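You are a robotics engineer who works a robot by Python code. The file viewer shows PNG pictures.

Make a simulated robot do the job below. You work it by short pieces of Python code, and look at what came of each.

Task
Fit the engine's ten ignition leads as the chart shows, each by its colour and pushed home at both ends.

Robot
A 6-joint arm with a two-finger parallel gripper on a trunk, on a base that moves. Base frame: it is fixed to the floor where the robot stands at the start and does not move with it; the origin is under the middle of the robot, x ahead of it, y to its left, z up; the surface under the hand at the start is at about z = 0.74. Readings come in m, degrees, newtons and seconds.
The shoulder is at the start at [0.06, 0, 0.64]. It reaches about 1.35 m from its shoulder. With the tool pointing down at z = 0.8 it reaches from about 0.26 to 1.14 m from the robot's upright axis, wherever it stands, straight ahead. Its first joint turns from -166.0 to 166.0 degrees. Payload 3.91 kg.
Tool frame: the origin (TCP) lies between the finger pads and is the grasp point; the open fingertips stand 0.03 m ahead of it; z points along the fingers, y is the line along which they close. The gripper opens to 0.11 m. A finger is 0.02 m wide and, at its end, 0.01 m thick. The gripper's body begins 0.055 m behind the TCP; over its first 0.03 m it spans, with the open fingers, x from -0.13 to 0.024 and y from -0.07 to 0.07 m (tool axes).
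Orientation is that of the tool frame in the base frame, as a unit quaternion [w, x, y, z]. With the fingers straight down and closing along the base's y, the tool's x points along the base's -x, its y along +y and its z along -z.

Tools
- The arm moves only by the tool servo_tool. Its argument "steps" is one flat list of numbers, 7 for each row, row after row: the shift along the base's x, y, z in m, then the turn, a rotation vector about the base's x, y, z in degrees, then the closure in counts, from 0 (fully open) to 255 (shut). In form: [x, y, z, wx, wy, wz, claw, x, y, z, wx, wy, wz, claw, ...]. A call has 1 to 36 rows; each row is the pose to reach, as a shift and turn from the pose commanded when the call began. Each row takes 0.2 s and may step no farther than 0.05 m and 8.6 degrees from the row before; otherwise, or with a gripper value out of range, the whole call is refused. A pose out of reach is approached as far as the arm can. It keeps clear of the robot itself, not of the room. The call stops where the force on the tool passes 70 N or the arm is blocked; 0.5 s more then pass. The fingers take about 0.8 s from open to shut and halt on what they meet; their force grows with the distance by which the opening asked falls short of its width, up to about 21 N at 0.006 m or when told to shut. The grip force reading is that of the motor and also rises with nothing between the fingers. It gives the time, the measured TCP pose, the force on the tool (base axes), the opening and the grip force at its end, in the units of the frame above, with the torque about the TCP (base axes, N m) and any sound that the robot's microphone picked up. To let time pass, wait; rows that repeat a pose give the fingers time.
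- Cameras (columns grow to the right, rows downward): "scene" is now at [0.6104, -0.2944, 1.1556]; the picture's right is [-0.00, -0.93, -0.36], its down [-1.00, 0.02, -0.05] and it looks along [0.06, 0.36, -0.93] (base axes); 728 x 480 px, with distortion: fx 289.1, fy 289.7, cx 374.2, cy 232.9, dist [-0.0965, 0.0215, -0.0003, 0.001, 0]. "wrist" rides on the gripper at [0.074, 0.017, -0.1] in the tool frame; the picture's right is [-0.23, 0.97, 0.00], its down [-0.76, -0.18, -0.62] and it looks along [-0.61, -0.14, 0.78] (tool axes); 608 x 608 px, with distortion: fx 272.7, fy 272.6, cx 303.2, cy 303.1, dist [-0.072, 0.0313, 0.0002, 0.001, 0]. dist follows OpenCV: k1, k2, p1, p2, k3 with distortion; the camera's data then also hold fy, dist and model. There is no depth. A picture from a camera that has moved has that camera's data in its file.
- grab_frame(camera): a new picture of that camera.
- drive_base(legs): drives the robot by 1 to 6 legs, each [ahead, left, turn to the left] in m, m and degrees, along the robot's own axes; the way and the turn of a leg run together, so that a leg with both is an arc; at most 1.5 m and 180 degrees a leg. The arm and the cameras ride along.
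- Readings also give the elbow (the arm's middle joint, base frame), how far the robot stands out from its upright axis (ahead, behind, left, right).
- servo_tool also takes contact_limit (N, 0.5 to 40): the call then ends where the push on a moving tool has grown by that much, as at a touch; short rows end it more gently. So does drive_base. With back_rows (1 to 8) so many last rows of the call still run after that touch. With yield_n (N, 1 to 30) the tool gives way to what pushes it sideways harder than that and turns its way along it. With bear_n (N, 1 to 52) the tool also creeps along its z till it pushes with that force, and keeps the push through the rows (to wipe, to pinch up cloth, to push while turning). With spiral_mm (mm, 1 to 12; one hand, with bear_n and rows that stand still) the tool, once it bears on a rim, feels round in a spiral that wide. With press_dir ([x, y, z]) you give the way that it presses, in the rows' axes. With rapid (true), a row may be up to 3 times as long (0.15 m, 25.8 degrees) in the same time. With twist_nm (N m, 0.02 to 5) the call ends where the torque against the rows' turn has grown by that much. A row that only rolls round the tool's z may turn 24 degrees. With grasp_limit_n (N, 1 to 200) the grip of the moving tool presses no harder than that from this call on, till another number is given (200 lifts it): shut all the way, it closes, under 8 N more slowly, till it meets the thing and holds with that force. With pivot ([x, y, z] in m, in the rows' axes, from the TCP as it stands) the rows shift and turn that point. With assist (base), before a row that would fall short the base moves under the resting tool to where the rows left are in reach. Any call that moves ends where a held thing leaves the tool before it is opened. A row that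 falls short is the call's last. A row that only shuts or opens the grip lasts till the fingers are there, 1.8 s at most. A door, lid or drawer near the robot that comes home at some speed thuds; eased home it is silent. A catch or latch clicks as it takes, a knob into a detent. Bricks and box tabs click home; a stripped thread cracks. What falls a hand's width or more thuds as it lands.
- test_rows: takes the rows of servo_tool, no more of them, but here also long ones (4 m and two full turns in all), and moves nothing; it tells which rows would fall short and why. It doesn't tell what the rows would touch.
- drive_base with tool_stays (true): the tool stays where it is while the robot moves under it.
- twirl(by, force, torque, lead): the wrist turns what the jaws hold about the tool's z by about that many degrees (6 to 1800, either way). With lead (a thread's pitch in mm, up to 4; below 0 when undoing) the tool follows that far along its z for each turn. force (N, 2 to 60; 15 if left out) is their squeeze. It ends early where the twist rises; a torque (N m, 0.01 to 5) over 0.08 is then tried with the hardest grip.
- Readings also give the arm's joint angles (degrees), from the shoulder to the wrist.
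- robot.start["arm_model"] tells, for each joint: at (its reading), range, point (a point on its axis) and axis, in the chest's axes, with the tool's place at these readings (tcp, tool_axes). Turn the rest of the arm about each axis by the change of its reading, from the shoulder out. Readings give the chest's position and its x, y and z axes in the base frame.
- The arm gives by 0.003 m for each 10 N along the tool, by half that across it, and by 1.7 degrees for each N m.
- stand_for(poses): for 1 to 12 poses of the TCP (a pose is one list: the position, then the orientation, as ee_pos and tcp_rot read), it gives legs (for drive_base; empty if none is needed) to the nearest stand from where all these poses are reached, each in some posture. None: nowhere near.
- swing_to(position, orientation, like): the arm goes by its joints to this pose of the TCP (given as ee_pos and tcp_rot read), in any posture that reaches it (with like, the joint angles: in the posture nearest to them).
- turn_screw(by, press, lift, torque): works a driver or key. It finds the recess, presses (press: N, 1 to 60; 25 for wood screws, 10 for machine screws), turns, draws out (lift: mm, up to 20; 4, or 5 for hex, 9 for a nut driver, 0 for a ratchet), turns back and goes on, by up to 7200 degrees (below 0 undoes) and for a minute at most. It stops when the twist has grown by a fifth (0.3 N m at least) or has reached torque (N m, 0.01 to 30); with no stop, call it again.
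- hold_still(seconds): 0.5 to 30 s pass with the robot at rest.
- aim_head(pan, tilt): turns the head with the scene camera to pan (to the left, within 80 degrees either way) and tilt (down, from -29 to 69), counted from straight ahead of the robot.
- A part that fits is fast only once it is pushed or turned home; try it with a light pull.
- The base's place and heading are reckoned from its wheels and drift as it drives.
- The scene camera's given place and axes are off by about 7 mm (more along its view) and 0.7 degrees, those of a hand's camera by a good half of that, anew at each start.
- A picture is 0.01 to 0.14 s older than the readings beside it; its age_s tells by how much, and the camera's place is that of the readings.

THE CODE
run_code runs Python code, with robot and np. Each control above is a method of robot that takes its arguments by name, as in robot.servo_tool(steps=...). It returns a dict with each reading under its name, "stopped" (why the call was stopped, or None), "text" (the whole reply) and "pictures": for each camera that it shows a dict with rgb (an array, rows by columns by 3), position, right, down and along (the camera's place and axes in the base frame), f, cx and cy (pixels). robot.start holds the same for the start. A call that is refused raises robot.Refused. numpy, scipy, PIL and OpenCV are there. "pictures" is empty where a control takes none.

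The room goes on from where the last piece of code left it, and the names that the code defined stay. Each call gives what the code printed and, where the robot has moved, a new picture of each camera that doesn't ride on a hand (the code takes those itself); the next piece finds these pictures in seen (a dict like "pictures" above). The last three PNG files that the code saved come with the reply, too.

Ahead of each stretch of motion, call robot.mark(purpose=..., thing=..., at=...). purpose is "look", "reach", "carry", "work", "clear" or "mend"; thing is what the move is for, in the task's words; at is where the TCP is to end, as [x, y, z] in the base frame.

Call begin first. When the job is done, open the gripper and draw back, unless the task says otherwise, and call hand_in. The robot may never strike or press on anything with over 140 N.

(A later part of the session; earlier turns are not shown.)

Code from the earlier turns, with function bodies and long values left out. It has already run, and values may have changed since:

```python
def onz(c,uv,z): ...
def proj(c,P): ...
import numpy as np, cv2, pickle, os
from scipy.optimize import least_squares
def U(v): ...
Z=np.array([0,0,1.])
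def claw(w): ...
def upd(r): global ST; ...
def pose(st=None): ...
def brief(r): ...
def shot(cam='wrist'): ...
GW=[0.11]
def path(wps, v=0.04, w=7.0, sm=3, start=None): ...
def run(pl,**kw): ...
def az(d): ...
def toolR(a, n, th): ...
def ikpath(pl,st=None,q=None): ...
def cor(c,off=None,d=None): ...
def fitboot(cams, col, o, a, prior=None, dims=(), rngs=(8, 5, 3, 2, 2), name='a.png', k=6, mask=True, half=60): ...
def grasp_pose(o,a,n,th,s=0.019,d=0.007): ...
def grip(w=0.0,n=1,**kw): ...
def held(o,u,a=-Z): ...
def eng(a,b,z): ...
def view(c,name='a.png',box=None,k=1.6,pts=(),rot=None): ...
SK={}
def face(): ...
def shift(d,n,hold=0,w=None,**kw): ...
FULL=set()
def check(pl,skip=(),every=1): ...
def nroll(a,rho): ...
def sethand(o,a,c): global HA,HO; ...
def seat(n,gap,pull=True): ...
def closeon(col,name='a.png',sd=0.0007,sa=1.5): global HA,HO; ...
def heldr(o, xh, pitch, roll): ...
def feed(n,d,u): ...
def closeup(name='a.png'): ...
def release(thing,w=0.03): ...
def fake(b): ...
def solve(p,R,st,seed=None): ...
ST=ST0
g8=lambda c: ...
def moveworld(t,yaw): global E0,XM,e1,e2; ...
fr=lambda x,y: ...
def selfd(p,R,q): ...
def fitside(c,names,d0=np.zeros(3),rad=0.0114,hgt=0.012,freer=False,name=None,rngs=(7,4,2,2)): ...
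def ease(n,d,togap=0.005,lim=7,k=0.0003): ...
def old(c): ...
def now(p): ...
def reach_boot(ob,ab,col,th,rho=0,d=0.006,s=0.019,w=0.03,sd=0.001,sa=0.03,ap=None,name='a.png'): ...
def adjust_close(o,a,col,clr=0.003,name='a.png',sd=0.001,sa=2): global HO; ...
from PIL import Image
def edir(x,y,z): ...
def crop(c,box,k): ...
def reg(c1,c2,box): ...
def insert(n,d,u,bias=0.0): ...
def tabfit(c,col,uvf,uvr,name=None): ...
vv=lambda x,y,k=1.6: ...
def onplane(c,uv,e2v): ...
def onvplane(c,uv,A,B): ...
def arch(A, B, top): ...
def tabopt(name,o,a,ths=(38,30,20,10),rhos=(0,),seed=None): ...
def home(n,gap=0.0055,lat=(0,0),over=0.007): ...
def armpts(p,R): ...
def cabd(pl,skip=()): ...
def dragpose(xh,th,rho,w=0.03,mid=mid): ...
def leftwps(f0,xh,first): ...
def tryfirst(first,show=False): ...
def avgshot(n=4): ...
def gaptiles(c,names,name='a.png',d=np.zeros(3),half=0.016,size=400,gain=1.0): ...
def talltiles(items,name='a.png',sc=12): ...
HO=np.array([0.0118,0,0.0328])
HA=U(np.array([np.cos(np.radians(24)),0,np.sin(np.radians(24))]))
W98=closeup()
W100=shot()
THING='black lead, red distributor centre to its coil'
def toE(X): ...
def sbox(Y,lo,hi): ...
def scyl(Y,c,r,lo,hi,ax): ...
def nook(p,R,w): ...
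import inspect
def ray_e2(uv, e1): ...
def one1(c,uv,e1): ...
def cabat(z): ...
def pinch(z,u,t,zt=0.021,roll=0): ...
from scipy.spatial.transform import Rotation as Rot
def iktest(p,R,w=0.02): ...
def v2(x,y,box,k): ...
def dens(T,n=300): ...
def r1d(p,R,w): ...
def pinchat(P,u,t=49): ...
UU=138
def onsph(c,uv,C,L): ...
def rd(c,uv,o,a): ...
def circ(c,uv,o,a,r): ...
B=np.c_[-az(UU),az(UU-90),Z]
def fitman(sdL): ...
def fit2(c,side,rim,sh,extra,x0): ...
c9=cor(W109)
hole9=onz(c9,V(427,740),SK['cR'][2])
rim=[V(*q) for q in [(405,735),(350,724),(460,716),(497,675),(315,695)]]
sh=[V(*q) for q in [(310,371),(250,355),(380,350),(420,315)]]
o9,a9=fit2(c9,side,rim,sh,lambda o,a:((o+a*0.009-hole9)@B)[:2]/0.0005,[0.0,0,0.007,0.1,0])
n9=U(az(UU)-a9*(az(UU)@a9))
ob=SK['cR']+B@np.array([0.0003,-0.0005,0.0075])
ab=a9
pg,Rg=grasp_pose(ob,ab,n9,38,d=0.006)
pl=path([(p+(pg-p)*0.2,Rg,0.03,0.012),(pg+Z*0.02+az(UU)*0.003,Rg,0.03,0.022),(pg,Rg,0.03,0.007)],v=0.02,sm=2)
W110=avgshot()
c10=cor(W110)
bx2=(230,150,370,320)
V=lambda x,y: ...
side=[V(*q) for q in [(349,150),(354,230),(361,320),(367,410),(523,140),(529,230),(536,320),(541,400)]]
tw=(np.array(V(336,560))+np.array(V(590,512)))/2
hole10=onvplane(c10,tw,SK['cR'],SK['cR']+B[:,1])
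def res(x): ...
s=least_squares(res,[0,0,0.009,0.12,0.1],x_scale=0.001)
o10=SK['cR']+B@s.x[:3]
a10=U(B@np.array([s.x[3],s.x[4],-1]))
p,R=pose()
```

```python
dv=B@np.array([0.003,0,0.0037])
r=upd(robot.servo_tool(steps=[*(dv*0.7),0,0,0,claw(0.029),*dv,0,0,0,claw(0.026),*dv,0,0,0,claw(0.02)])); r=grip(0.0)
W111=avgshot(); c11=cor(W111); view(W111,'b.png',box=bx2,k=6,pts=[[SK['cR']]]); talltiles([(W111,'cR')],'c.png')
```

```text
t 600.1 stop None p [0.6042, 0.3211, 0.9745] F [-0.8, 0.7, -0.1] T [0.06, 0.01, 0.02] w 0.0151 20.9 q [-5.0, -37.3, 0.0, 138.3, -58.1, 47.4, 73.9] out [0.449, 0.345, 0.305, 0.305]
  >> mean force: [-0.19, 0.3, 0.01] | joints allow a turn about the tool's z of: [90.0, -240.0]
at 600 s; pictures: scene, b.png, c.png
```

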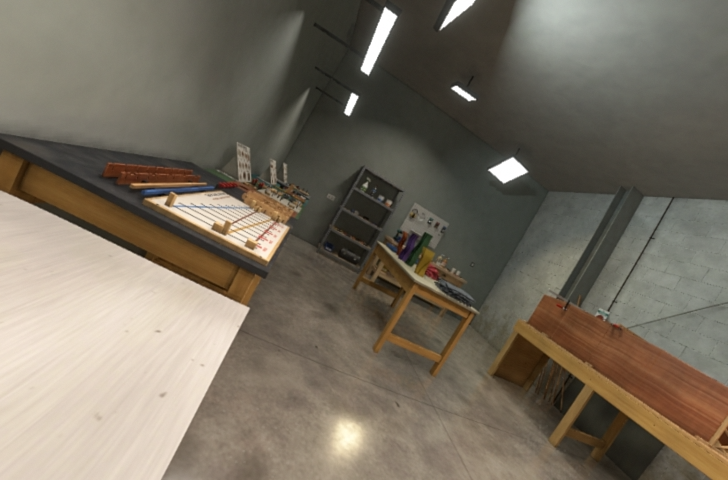

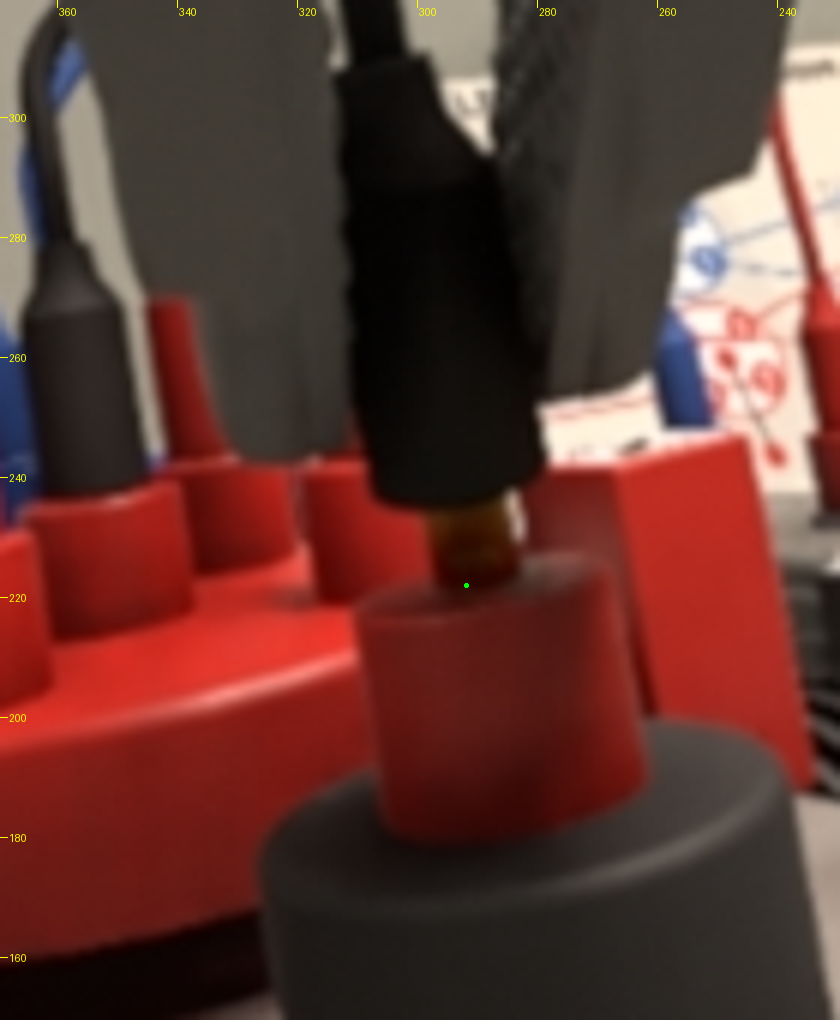

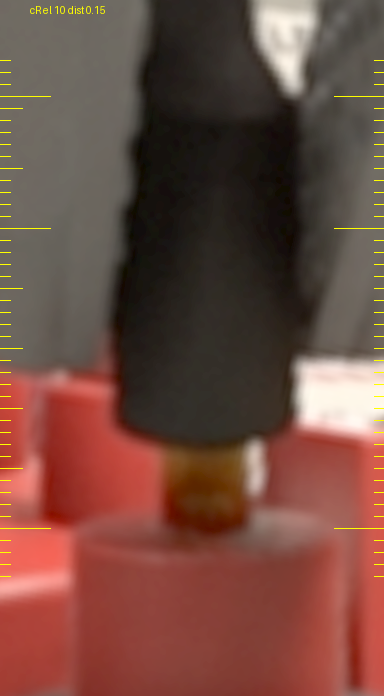

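```python
tw=(np.array(V(354,607))+np.array(V(607,562)))/2
hole11=onvplane(c11,tw,SK['cR'],SK['cR']+B[:,1])+B[:,0]*0.0008; d=SK['cR']-hole11; print(d@B*1e3)
a11=U(B@np.array([np.tan(np.radians(5.5)),0,-1])); o11=hole11-a11*0.0088
sethand(o11,a11,W111); print('corner clearance',-(np.array([0.01,0,0.03])-HO)@HA)
p,R=pose(); ax=U(np.cross(R@HA,-Z)); ang=np.arccos((R@HA)@-Z); print('turn',np.degrees(ang),ax@B)
robot.mark(purpose='work',thing=THING,at=held(hole11,UU)[0].tolist())
st=[]
for f,dz in[(0.45,0.0003),(0.9,0.001),(1,0.002),(1,0.003)]:
    rv=ax*ang*f; Rr=Rot.from_rotvec(rv).as_matrix(); dp=hole11+Rr@(p-hole11)-p-Z*dz; st+=[*dp,*np.degrees(rv),255]
print(np.round(np.array(st).reshape(-1,7),4))
r=upd(robot.servo_tool(steps=st,contact_limit=8)); brief(r)
gap=face()[2]-hole11[2]; F=np.array(ST['ft_force']); print('gap',gap,F@B)
W112=shot(); talltiles([(W112,'cR')],'c.png')
```

```text
[-0.8     1.2291  0.1564]
before closing [ 0.0122 -0.0007  0.0359] [0.8058 0.0273 0.5916]
theta 36.28363231985143
corner clearance 0.005267121389770361
turn 5.715313948834782 [0.2813 0.9596 0.    ]
[[  0.0009  -0.0015   0.0008   2.189    1.3501  -0.     255.    ]
 [  0.0018  -0.003    0.0011   4.3781   2.7002  -0.     255.    ]
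 [  0.002   -0.0033   0.0003   4.8645   3.0002  -0.     255.    ]
 [  0.002   -0.0033  -0.0007   4.8645   3.0002  -0.     255.    ]]
t 601.3 stop None p [0.606, 0.318, 0.9755] F [1.0, -0.6, 4.7] T [-0.09, -0.11, 0.02] w 0.015 20.5 q [-1.6, -36.7, 0.0, 136.3, -48.6, 46.3, 66.0] out [0.45, 0.338, 0.305, 0.305]
  >> joints allow a turn about the tool's z of: [100.0, -230.0]
gap 0.007687949350122847 [1.1446 0.2232 4.7   ]
Traceback (most recent call last):
  File "code238", line 13, in <module>
    W112=shot(); talltiles([(W112,'cR')],'c.png')
                 ~~~~~~~~~^^^^^^^^^^^^^^^^^^^^^^^
  File "code203", line 4, in talltiles
    cc=cor(c); P=SK[n]; v=U(P-cc['position']); rr=U(np.cross(v,Z)); tx=np.arange(-16,16,1/sc)*1e-3; tz=np.arange(44,-14,-1/sc)*1e-3
TypeError: 'numpy.ndarray' object is not callable
at 601 s; pictures: scene
```

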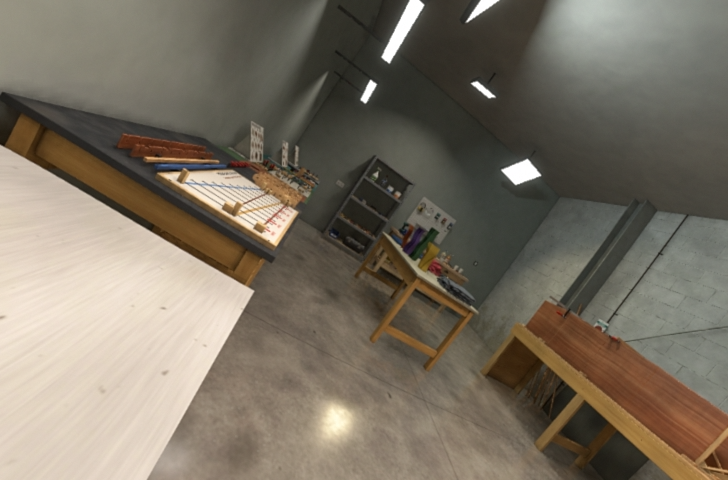

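```python
def names(f,seen_=None):
    s=set(f.__code__.co_names)
    for k in f.__code__.co_consts:
        if hasattr(k,'co_names'): s|=set(k.co_names)
    return s
import types
mine=['rv','ang','ax','dp','F','gap','tw','Rr','B','V','d','res','side','rim','sh','rd','circ','dens','tip','hole','b1','b2','b3','c1','c2','c3','A1','D2','D3','T1','T2','T3','bx','pinch','sd','out','st','dv','PT','pre','o','q','s','v2']
for k,f in list(globals().items()):
    if isinstance(f,types.FunctionType) and f.__globals__ is globals():
        hit=names(f)&set(mine)
        if hit: print(k,hit)
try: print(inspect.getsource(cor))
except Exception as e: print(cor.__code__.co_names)
import dis; dis.dis(cor)
```

```text
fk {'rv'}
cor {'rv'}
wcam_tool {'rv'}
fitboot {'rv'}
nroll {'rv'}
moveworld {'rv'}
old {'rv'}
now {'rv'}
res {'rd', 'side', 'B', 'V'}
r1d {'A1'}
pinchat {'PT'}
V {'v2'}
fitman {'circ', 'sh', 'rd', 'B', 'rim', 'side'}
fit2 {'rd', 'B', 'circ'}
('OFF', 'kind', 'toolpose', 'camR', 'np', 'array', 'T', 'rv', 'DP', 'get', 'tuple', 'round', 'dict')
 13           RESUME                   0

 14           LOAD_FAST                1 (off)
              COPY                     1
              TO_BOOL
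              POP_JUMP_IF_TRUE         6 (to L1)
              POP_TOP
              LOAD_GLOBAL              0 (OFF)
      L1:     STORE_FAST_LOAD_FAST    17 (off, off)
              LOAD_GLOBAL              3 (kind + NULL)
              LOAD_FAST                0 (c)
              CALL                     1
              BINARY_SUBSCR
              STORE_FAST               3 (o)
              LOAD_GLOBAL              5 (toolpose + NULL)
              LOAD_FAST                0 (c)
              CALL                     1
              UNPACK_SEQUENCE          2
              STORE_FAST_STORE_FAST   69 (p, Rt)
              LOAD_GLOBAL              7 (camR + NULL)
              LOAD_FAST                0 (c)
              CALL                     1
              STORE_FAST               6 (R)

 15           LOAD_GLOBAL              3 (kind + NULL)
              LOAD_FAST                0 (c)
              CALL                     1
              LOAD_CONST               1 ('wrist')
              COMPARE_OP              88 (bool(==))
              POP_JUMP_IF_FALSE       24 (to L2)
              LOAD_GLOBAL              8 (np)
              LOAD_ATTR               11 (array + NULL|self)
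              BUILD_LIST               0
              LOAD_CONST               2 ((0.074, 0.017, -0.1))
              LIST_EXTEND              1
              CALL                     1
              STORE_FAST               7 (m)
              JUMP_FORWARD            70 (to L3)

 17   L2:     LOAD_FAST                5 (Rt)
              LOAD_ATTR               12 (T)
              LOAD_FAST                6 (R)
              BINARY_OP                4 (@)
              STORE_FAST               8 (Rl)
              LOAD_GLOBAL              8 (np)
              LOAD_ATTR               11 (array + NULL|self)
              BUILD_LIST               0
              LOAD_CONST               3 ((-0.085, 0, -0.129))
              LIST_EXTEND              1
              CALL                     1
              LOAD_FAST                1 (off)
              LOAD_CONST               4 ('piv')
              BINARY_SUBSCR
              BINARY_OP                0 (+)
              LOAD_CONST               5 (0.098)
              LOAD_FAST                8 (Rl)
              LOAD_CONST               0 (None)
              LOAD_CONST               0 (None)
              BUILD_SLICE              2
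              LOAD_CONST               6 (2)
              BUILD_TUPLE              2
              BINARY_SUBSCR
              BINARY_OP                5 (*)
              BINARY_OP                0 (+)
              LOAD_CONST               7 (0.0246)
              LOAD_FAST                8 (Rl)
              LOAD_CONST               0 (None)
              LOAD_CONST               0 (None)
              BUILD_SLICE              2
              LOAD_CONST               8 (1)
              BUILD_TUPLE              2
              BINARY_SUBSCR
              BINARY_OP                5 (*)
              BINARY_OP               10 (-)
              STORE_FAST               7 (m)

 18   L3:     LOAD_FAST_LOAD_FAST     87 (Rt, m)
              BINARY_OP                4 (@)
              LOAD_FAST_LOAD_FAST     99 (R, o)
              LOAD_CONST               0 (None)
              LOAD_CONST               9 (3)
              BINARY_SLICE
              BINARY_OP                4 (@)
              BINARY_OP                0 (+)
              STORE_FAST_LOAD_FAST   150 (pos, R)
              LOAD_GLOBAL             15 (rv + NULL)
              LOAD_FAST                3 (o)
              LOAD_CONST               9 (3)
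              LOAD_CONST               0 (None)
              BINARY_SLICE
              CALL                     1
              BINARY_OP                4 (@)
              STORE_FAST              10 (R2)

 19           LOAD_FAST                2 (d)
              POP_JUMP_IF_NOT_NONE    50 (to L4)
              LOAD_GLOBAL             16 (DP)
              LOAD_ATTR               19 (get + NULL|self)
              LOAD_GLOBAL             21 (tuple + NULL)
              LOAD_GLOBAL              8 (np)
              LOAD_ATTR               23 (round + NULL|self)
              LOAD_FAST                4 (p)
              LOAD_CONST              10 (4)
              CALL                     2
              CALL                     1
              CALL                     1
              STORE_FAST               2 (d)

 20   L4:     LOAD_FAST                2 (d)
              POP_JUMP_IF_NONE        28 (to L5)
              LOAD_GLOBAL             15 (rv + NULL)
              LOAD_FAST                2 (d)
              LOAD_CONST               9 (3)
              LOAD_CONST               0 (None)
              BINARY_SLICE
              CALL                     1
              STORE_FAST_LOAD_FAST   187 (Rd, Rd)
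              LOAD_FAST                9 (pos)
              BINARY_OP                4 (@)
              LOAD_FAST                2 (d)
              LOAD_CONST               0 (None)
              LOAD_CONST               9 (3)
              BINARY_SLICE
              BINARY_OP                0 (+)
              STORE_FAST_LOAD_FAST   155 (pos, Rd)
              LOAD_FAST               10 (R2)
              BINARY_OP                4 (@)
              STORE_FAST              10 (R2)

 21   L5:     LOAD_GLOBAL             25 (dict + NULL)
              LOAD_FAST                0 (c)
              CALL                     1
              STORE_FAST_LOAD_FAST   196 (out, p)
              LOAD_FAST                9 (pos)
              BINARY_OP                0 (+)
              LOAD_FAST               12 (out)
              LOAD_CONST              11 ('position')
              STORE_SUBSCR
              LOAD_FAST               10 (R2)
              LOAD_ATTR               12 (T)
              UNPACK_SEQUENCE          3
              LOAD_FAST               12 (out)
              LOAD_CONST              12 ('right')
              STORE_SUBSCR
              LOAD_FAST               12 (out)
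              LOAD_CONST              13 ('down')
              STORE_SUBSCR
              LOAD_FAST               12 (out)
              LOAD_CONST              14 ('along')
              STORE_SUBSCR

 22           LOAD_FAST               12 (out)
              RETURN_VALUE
at 601 s; pictures: none, as the robot has not moved
```

```python
def rv(v): return Rot.from_rotvec(np.array(v,float)).as_matrix()
q=ikpath([(*pose(),0)])[-1]; print(np.round(q,2),ST['joints'] if 'joints' in ST else [k for k in ST if 'joint' in k])
print(np.round(proj(cor(W111),SK['cR'])-proj(c11,SK['cR']),4))
talltiles([(W111,'cR'),(W112,'cR')],'c.png')
```

```text
[ -1.21 -36.43 136.49 -48.64  45.63  65.82   0.  ] ['joint angles', "joints allow a turn about the tool's z of"]
[0. 0.]
at 601 s; pictures: c.png
```

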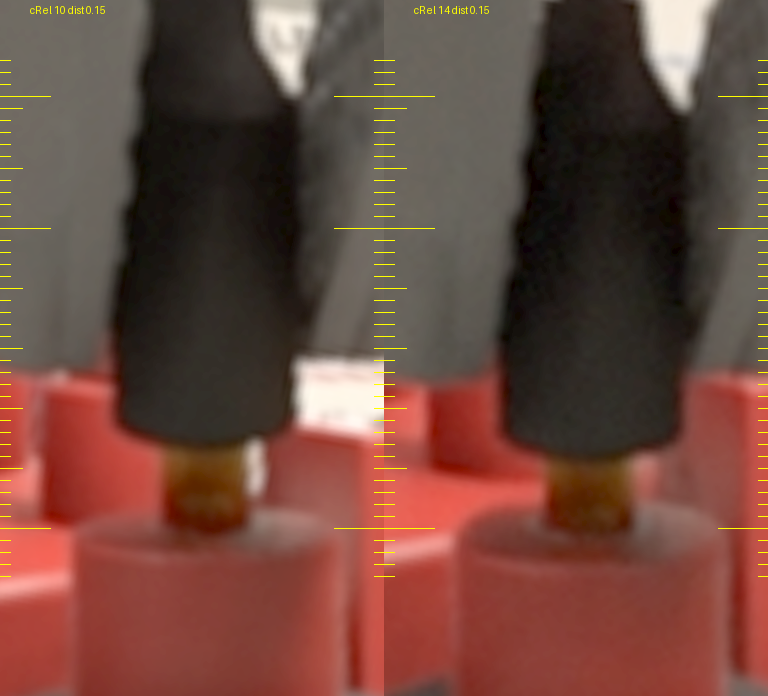

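```python
ok=home('cR',gap-max(F[2],0)*0.00045,(0,0)); print(ok, 'gap by hand mm',(face()[2]-hole11[2])*1e3)
W113=avgshot(); talltiles([(W112,'cR'),(W113,'cR')],'c.png')
```

```text
t 602.7 stop None p [0.6057, 0.3183, 0.9716] F [3.1, -5.0, 29.3] T [-0.52, -0.53, -0.04] w 0.0148 21.0 q [-2.1, -36.8, 0.0, 137.3, -51.1, 45.7, 68.5] out [0.45, 0.34, 0.305, 0.305]
  >> joints allow a turn about the tool's z of: [100.0, -240.0]
NO SNAP
False gap by hand mm 4.257916065369627
at 603 s; pictures: scene, c.png
```

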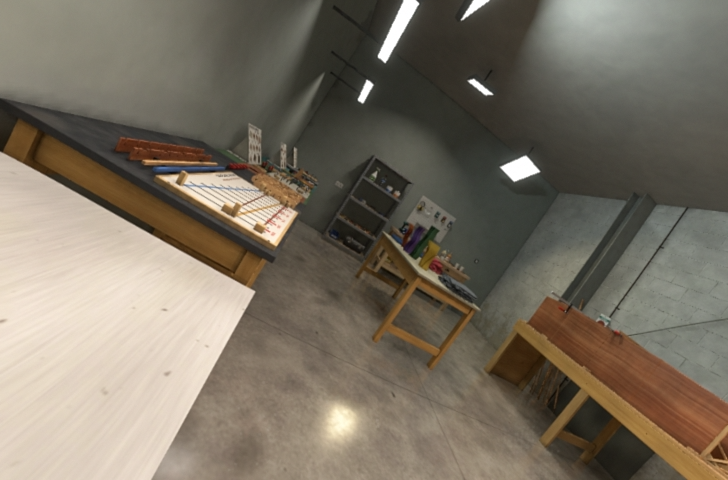

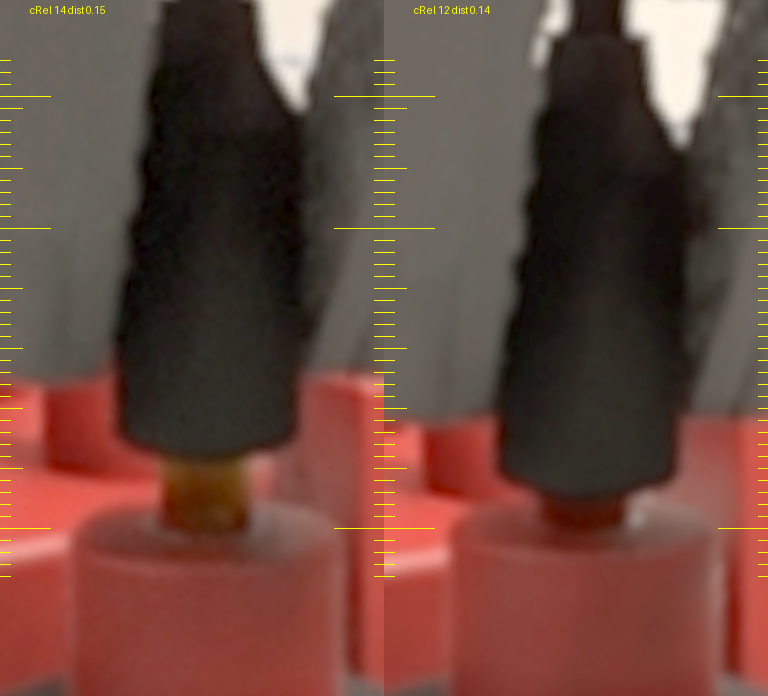

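```python
F=np.array(ST['ft_force']); lat=np.clip(F[:2]*0.00025,-0.0015,0.0015); st=[]
for fl,dz in[(0.7,0.0),(1,0.001),(1,0.0025),(1,0.004),(1,0.004)]: st+=[lat[0]*fl,lat[1]*fl,-dz,0,0,0,255]
r=upd(robot.servo_tool(steps=st,contact_limit=9)); brief(r); print('snap' in r['text'],'gap by hand mm',(face()[2]-hole11[2])*1e3)
W114=avgshot(); talltiles([(W113,'cR'),(W114,'cR')],'c.png')
```

```text
t 603.9 stop None p [0.6053, 0.3175, 0.9684] F [-2.1, -3.5, 31.5] T [-0.4, -0.33, -0.06] w 0.0148 20.9 q [-2.0, -36.7, 0.0, 137.4, -50.8, 45.6, 68.3] out [0.45, 0.339, 0.305, 0.305]
  >> joints allow a turn about the tool's z of: [100.0, -240.0]
False gap by hand mm 0.9334807760722486
at 604 s; pictures: scene, c.png
```

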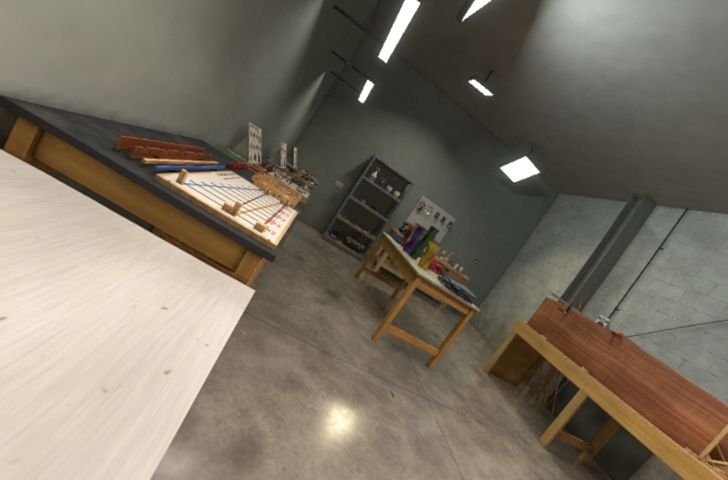

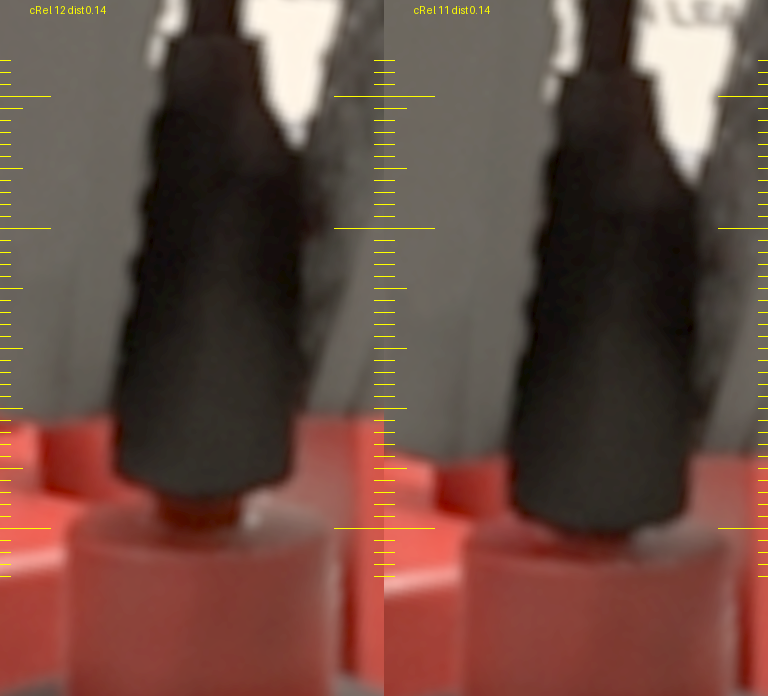

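```python
F=np.array(ST['ft_force']); lat=np.clip(F[:2]*0.0002,-0.001,0.001); st=[]
for fl,dz in[(0.7,0.001),(1,0.0022),(1,0.0034),(1,0.0034)]: st+=[lat[0]*fl,lat[1]*fl,-dz,0,0,0,255]
r=upd(robot.servo_tool(steps=st,contact_limit=8)); brief(r); print('snap' in r['text'],'gap by hand mm',(face()[2]-hole11[2])*1e3)
W115=avgshot(); talltiles([(W114,'cR'),(W115,'cR')],'c.png')
```

```text
t 605.4 stop stopped in row 4: the force on the tool changed by as much as was asked; the commanded pose now lies on the row's line, as far along as the tool got p [0.6058, 0.317, 0.9666] F [-3.1, 0.2, 1.8] T [0.12, 0.19, -0.05] w 0.0144 21.0 q [-1.4, -36.7, 0.0, 137.6, -50.2, 44.9, 67.8] out [0.45, 0.338, 0.305, 0.305]
  >> joints allow a turn about the tool's z of: [100.0, -240.0] | heard: snap | stopped in row 4: the force on the tool changed by as much as was asked; the commanded pose now lies on the row's line, as far along as the tool got
True gap by hand mm -0.9786416092616435
at 605 s; pictures: scene, c.png
```

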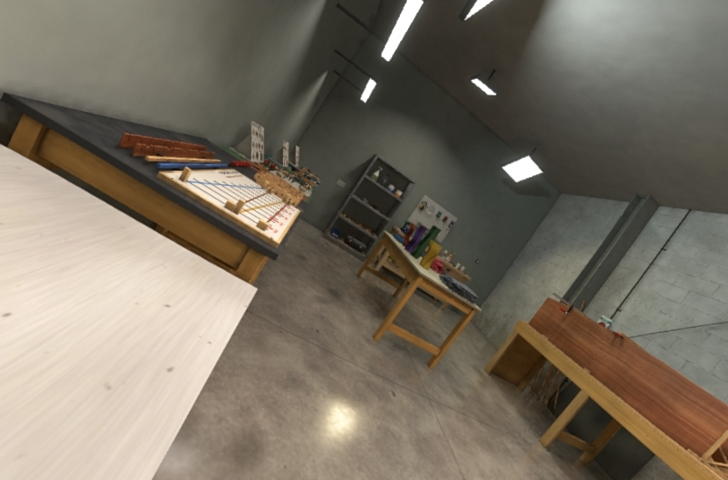

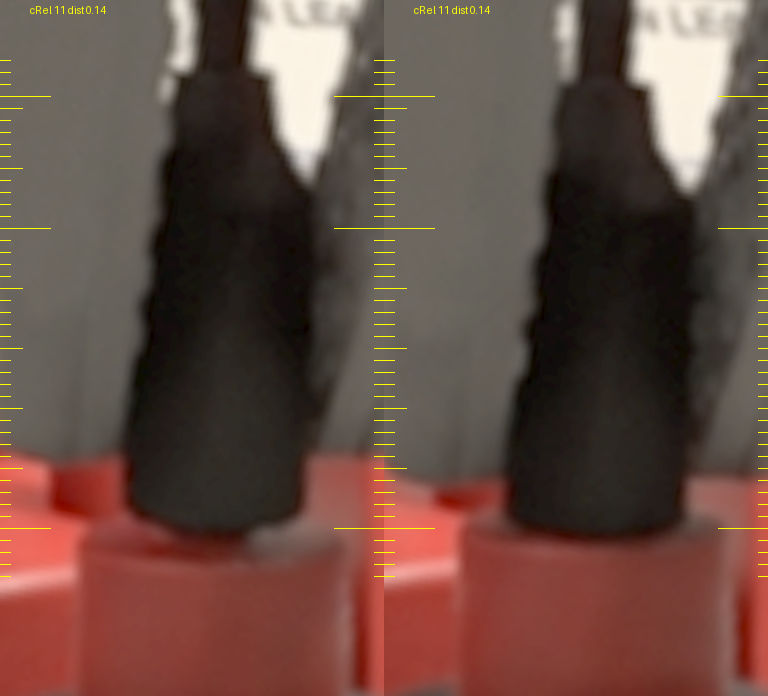

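```python
z0=pose()[0][2]; r=shift([0.0,0,0.0028],2,hold=2); print('rose mm',(r['ee_pos'][2]-z0)*1e3); FULL.add('cR')
W116=avgshot(); talltiles([(W115,'cR'),(W116,'cR')],'c.png')
```

```text
t 606.2 stop None p [0.6061, 0.3169, 0.9668] F [-4.1, 1.1, -1.1] T [0.21, 0.36, -0.03] w 0.0144 21.4 q [-1.3, -36.6, 0.0, 137.4, -49.7, 45.2, 67.3] out [0.451, 0.337, 0.305, 0.305]
  >> mean force: [-3.78, 1.79, -0.4] | joints allow a turn about the tool's z of: [100.0, -240.0]
rose mm 0.19999999999997797
at 606 s; pictures: scene, c.png
```

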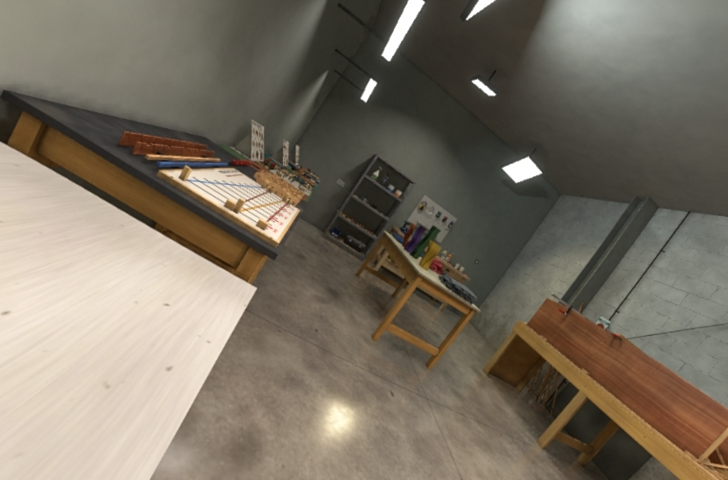

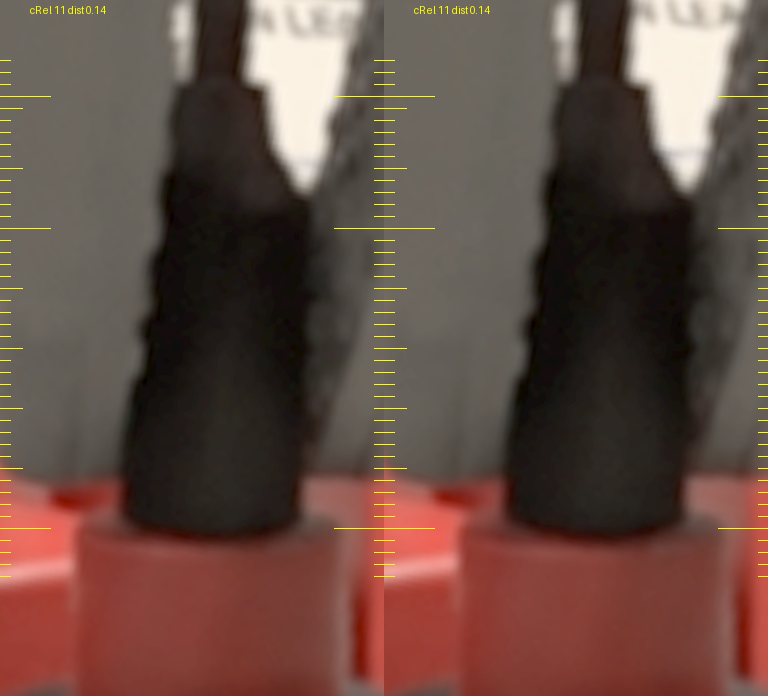

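```python
r=shift([-0.0007,0.0003,0.002],2,hold=2); print('rose mm',(r['ee_pos'][2]-z0)*1e3)
W117=avgshot(); talltiles([(W115,'cR'),(W117,'cR')],'c.png')
```

```text
t 607.1 stop None p [0.6062, 0.3168, 0.9671] F [-1.5, 1.1, -6.3] T [0.3, 0.32, 0.0] w 0.0144 21.0 q [-1.3, -36.6, 0.0, 137.3, -49.4, 45.3, 67.1] out [0.451, 0.337, 0.305, 0.305]
  >> mean force: [-2.5, 0.8, -6.63] | joints allow a turn about the tool's z of: [100.0, -240.0]
rose mm 0.49999999999994493
at 607 s; pictures: scene, c.png
```

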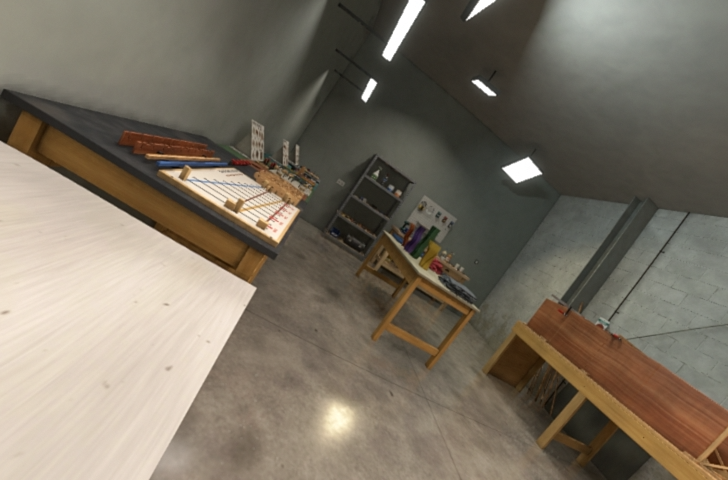

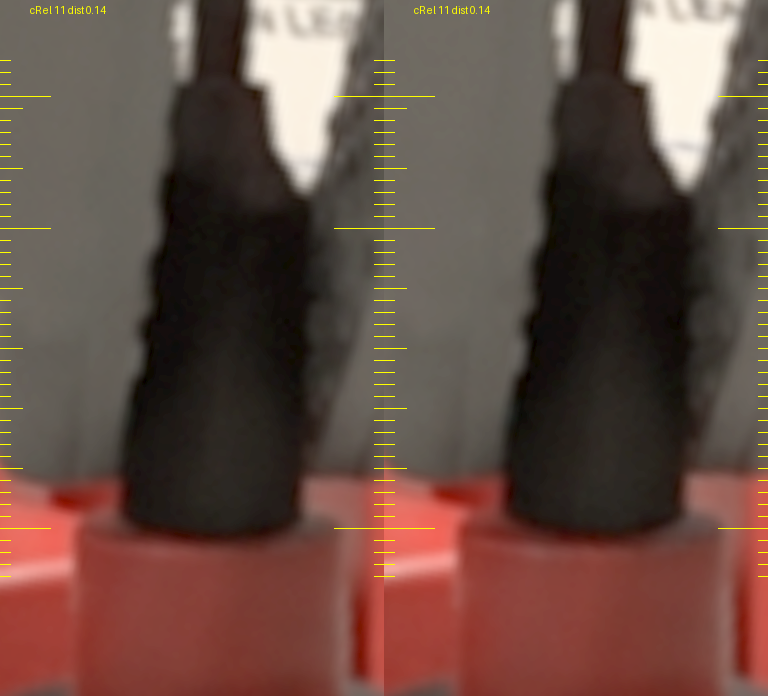

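```python
p,R=pose(); Rf=toolR(az(148),Z,-30); pf=eng(-0.262,0.012,1.15)
robot.mark(purpose='clear',thing=THING,at=pf.tolist())
r=upd(robot.servo_tool(steps=[0,0,-0.0012,0,0,0,claw(0.02),0,0,-0.0012,0,0,0,claw(0.034)])); GW[0]=0.034; brief(r)
W118=avgshot()
p,R=pose()
pl=path([(p+az(UU)*0.042+Z*0.018,R,0.045,0.018),(eng(-0.258,0.02,1.06),toolR(az(143),Z,-43),0.11,0.03),(pf,Rf,0.11,0.025)],v=0.025,w=5,sm=2); print(len(pl)); check(pl); cabd(pl,skip=('Rc',))
q=ikpath(pl); sd=[selfd(p_,R_,qq[:6]) for (p_,R_,w_),qq in zip(pl,q)]; print(min(sd),q[:,2].max()); assert min(sd)>=0.025 and q[:,2].max()<146
r=run(pl)
W119=avgshot(); view(W119,'a.png',k=1.9); talltiles([(W117,'cR'),(W118,'cR')],'c.png')
```

```text
t 607.8 stop None p [0.6061, 0.317, 0.9691] F [1.1, 0.2, 0.6] T [0.01, 0.0, 0.0] w 0.0336 0.0 q [-1.6, -36.8, 0.0, 137.4, -50.6, 45.0, 68.2] out [0.457, 0.339, 0.305, 0.305]
  >> joints allow a turn about the tool's z of: [100.0, -240.0]
10
rows 10 clear {'body': (0.0582, 'cR', 0), 'wrist': (0.1278, 'cR', 0), 'cam': (0.104, 'pulley', 0), 'head': (0.0965, 'cR', 0), 'fing': (-0.0012, 'cR', 0), 'arm': (0.1536, 'cR', 0)} | joint room [156.0, 43.0, 10.0, 114.0, 38.0, 103.0] ikerr 0.0001 max step 9.0 q end [7.0, -36.0, 112.0, -12.0, 77.0, 24.0]
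cables {'R4': (0.065, 'fing', 0)}
0.057 137.27737945290588
t 610.3 stop None p [0.5414, 0.3476, 1.1497] F [0.1, 0.2, 0.3] T [-0.01, -0.05, -0.02] w 0.11 0.2 q [5.9, -36.4, 0.0, 111.7, -12.5, 77.2, 24.3] out [0.404, 0.337, 0.305, 0.305]
  >> joints allow a turn about the tool's z of: [140.0, -190.0]
at 610 s; pictures: scene, a.png, c.png
```

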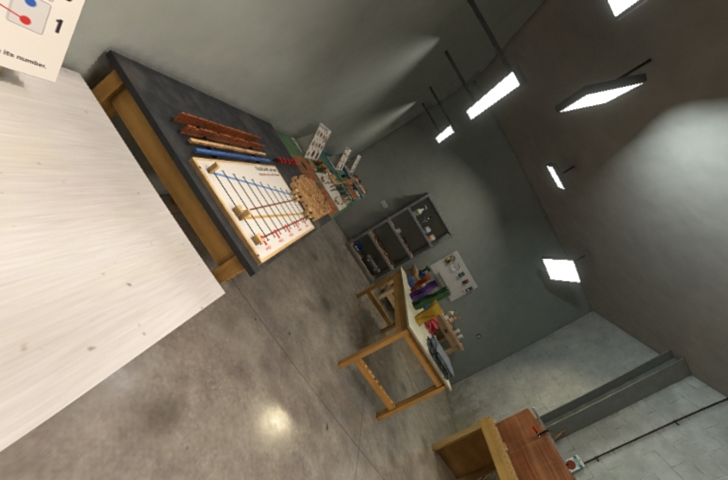

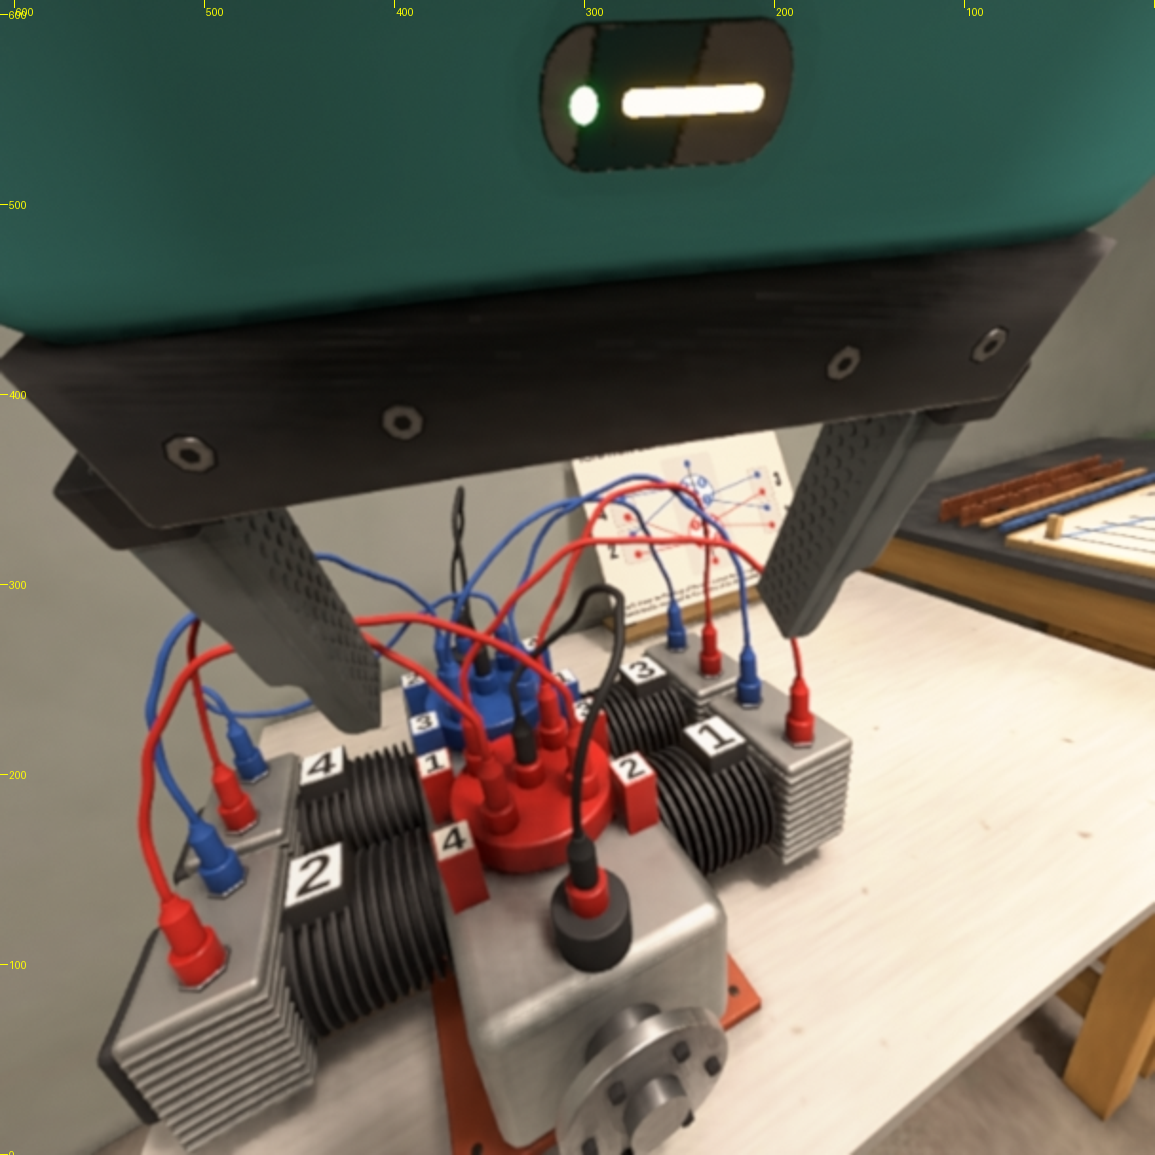

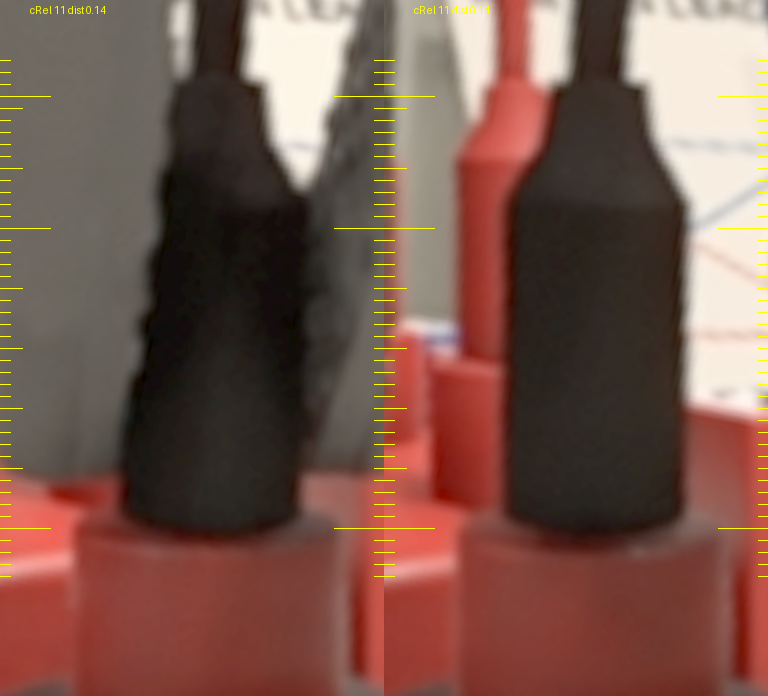

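```python
gaptiles(W118,['cR'],'t1.png',half=0.014,size=560); gaptiles(W115,['cR'],'t2.png',half=0.014,size=560); gaptiles(W100,['b2'],'t3.png',half=0.014,size=560); gaptiles(W98,['b2'],'t4.png',half=0.014,size=560); gaptiles(W114,['cR'],'t5.png',half=0.014,size=560); gaptiles(W110,['cR'],'t6.png',half=0.014,size=560)
ims=[Image.open('t%d.png'%i) for i in (1,2,5,3,4,6)]; out=Image.new('RGB',(560*3,560*2)); [out.paste(x,((i%3)*560,(i//3)*560)) for i,x in enumerate(ims)]; out.save('a.png')
view(W119,'b.png',box=(160,80,560,370),k=3.6)
talltiles([(W118,'cR'),(W100,'b2'),(W118,'R4'),(W110,'Rc')],'c.png')
```

```text
at 610 s; pictures: a.png, b.png, c.png
```

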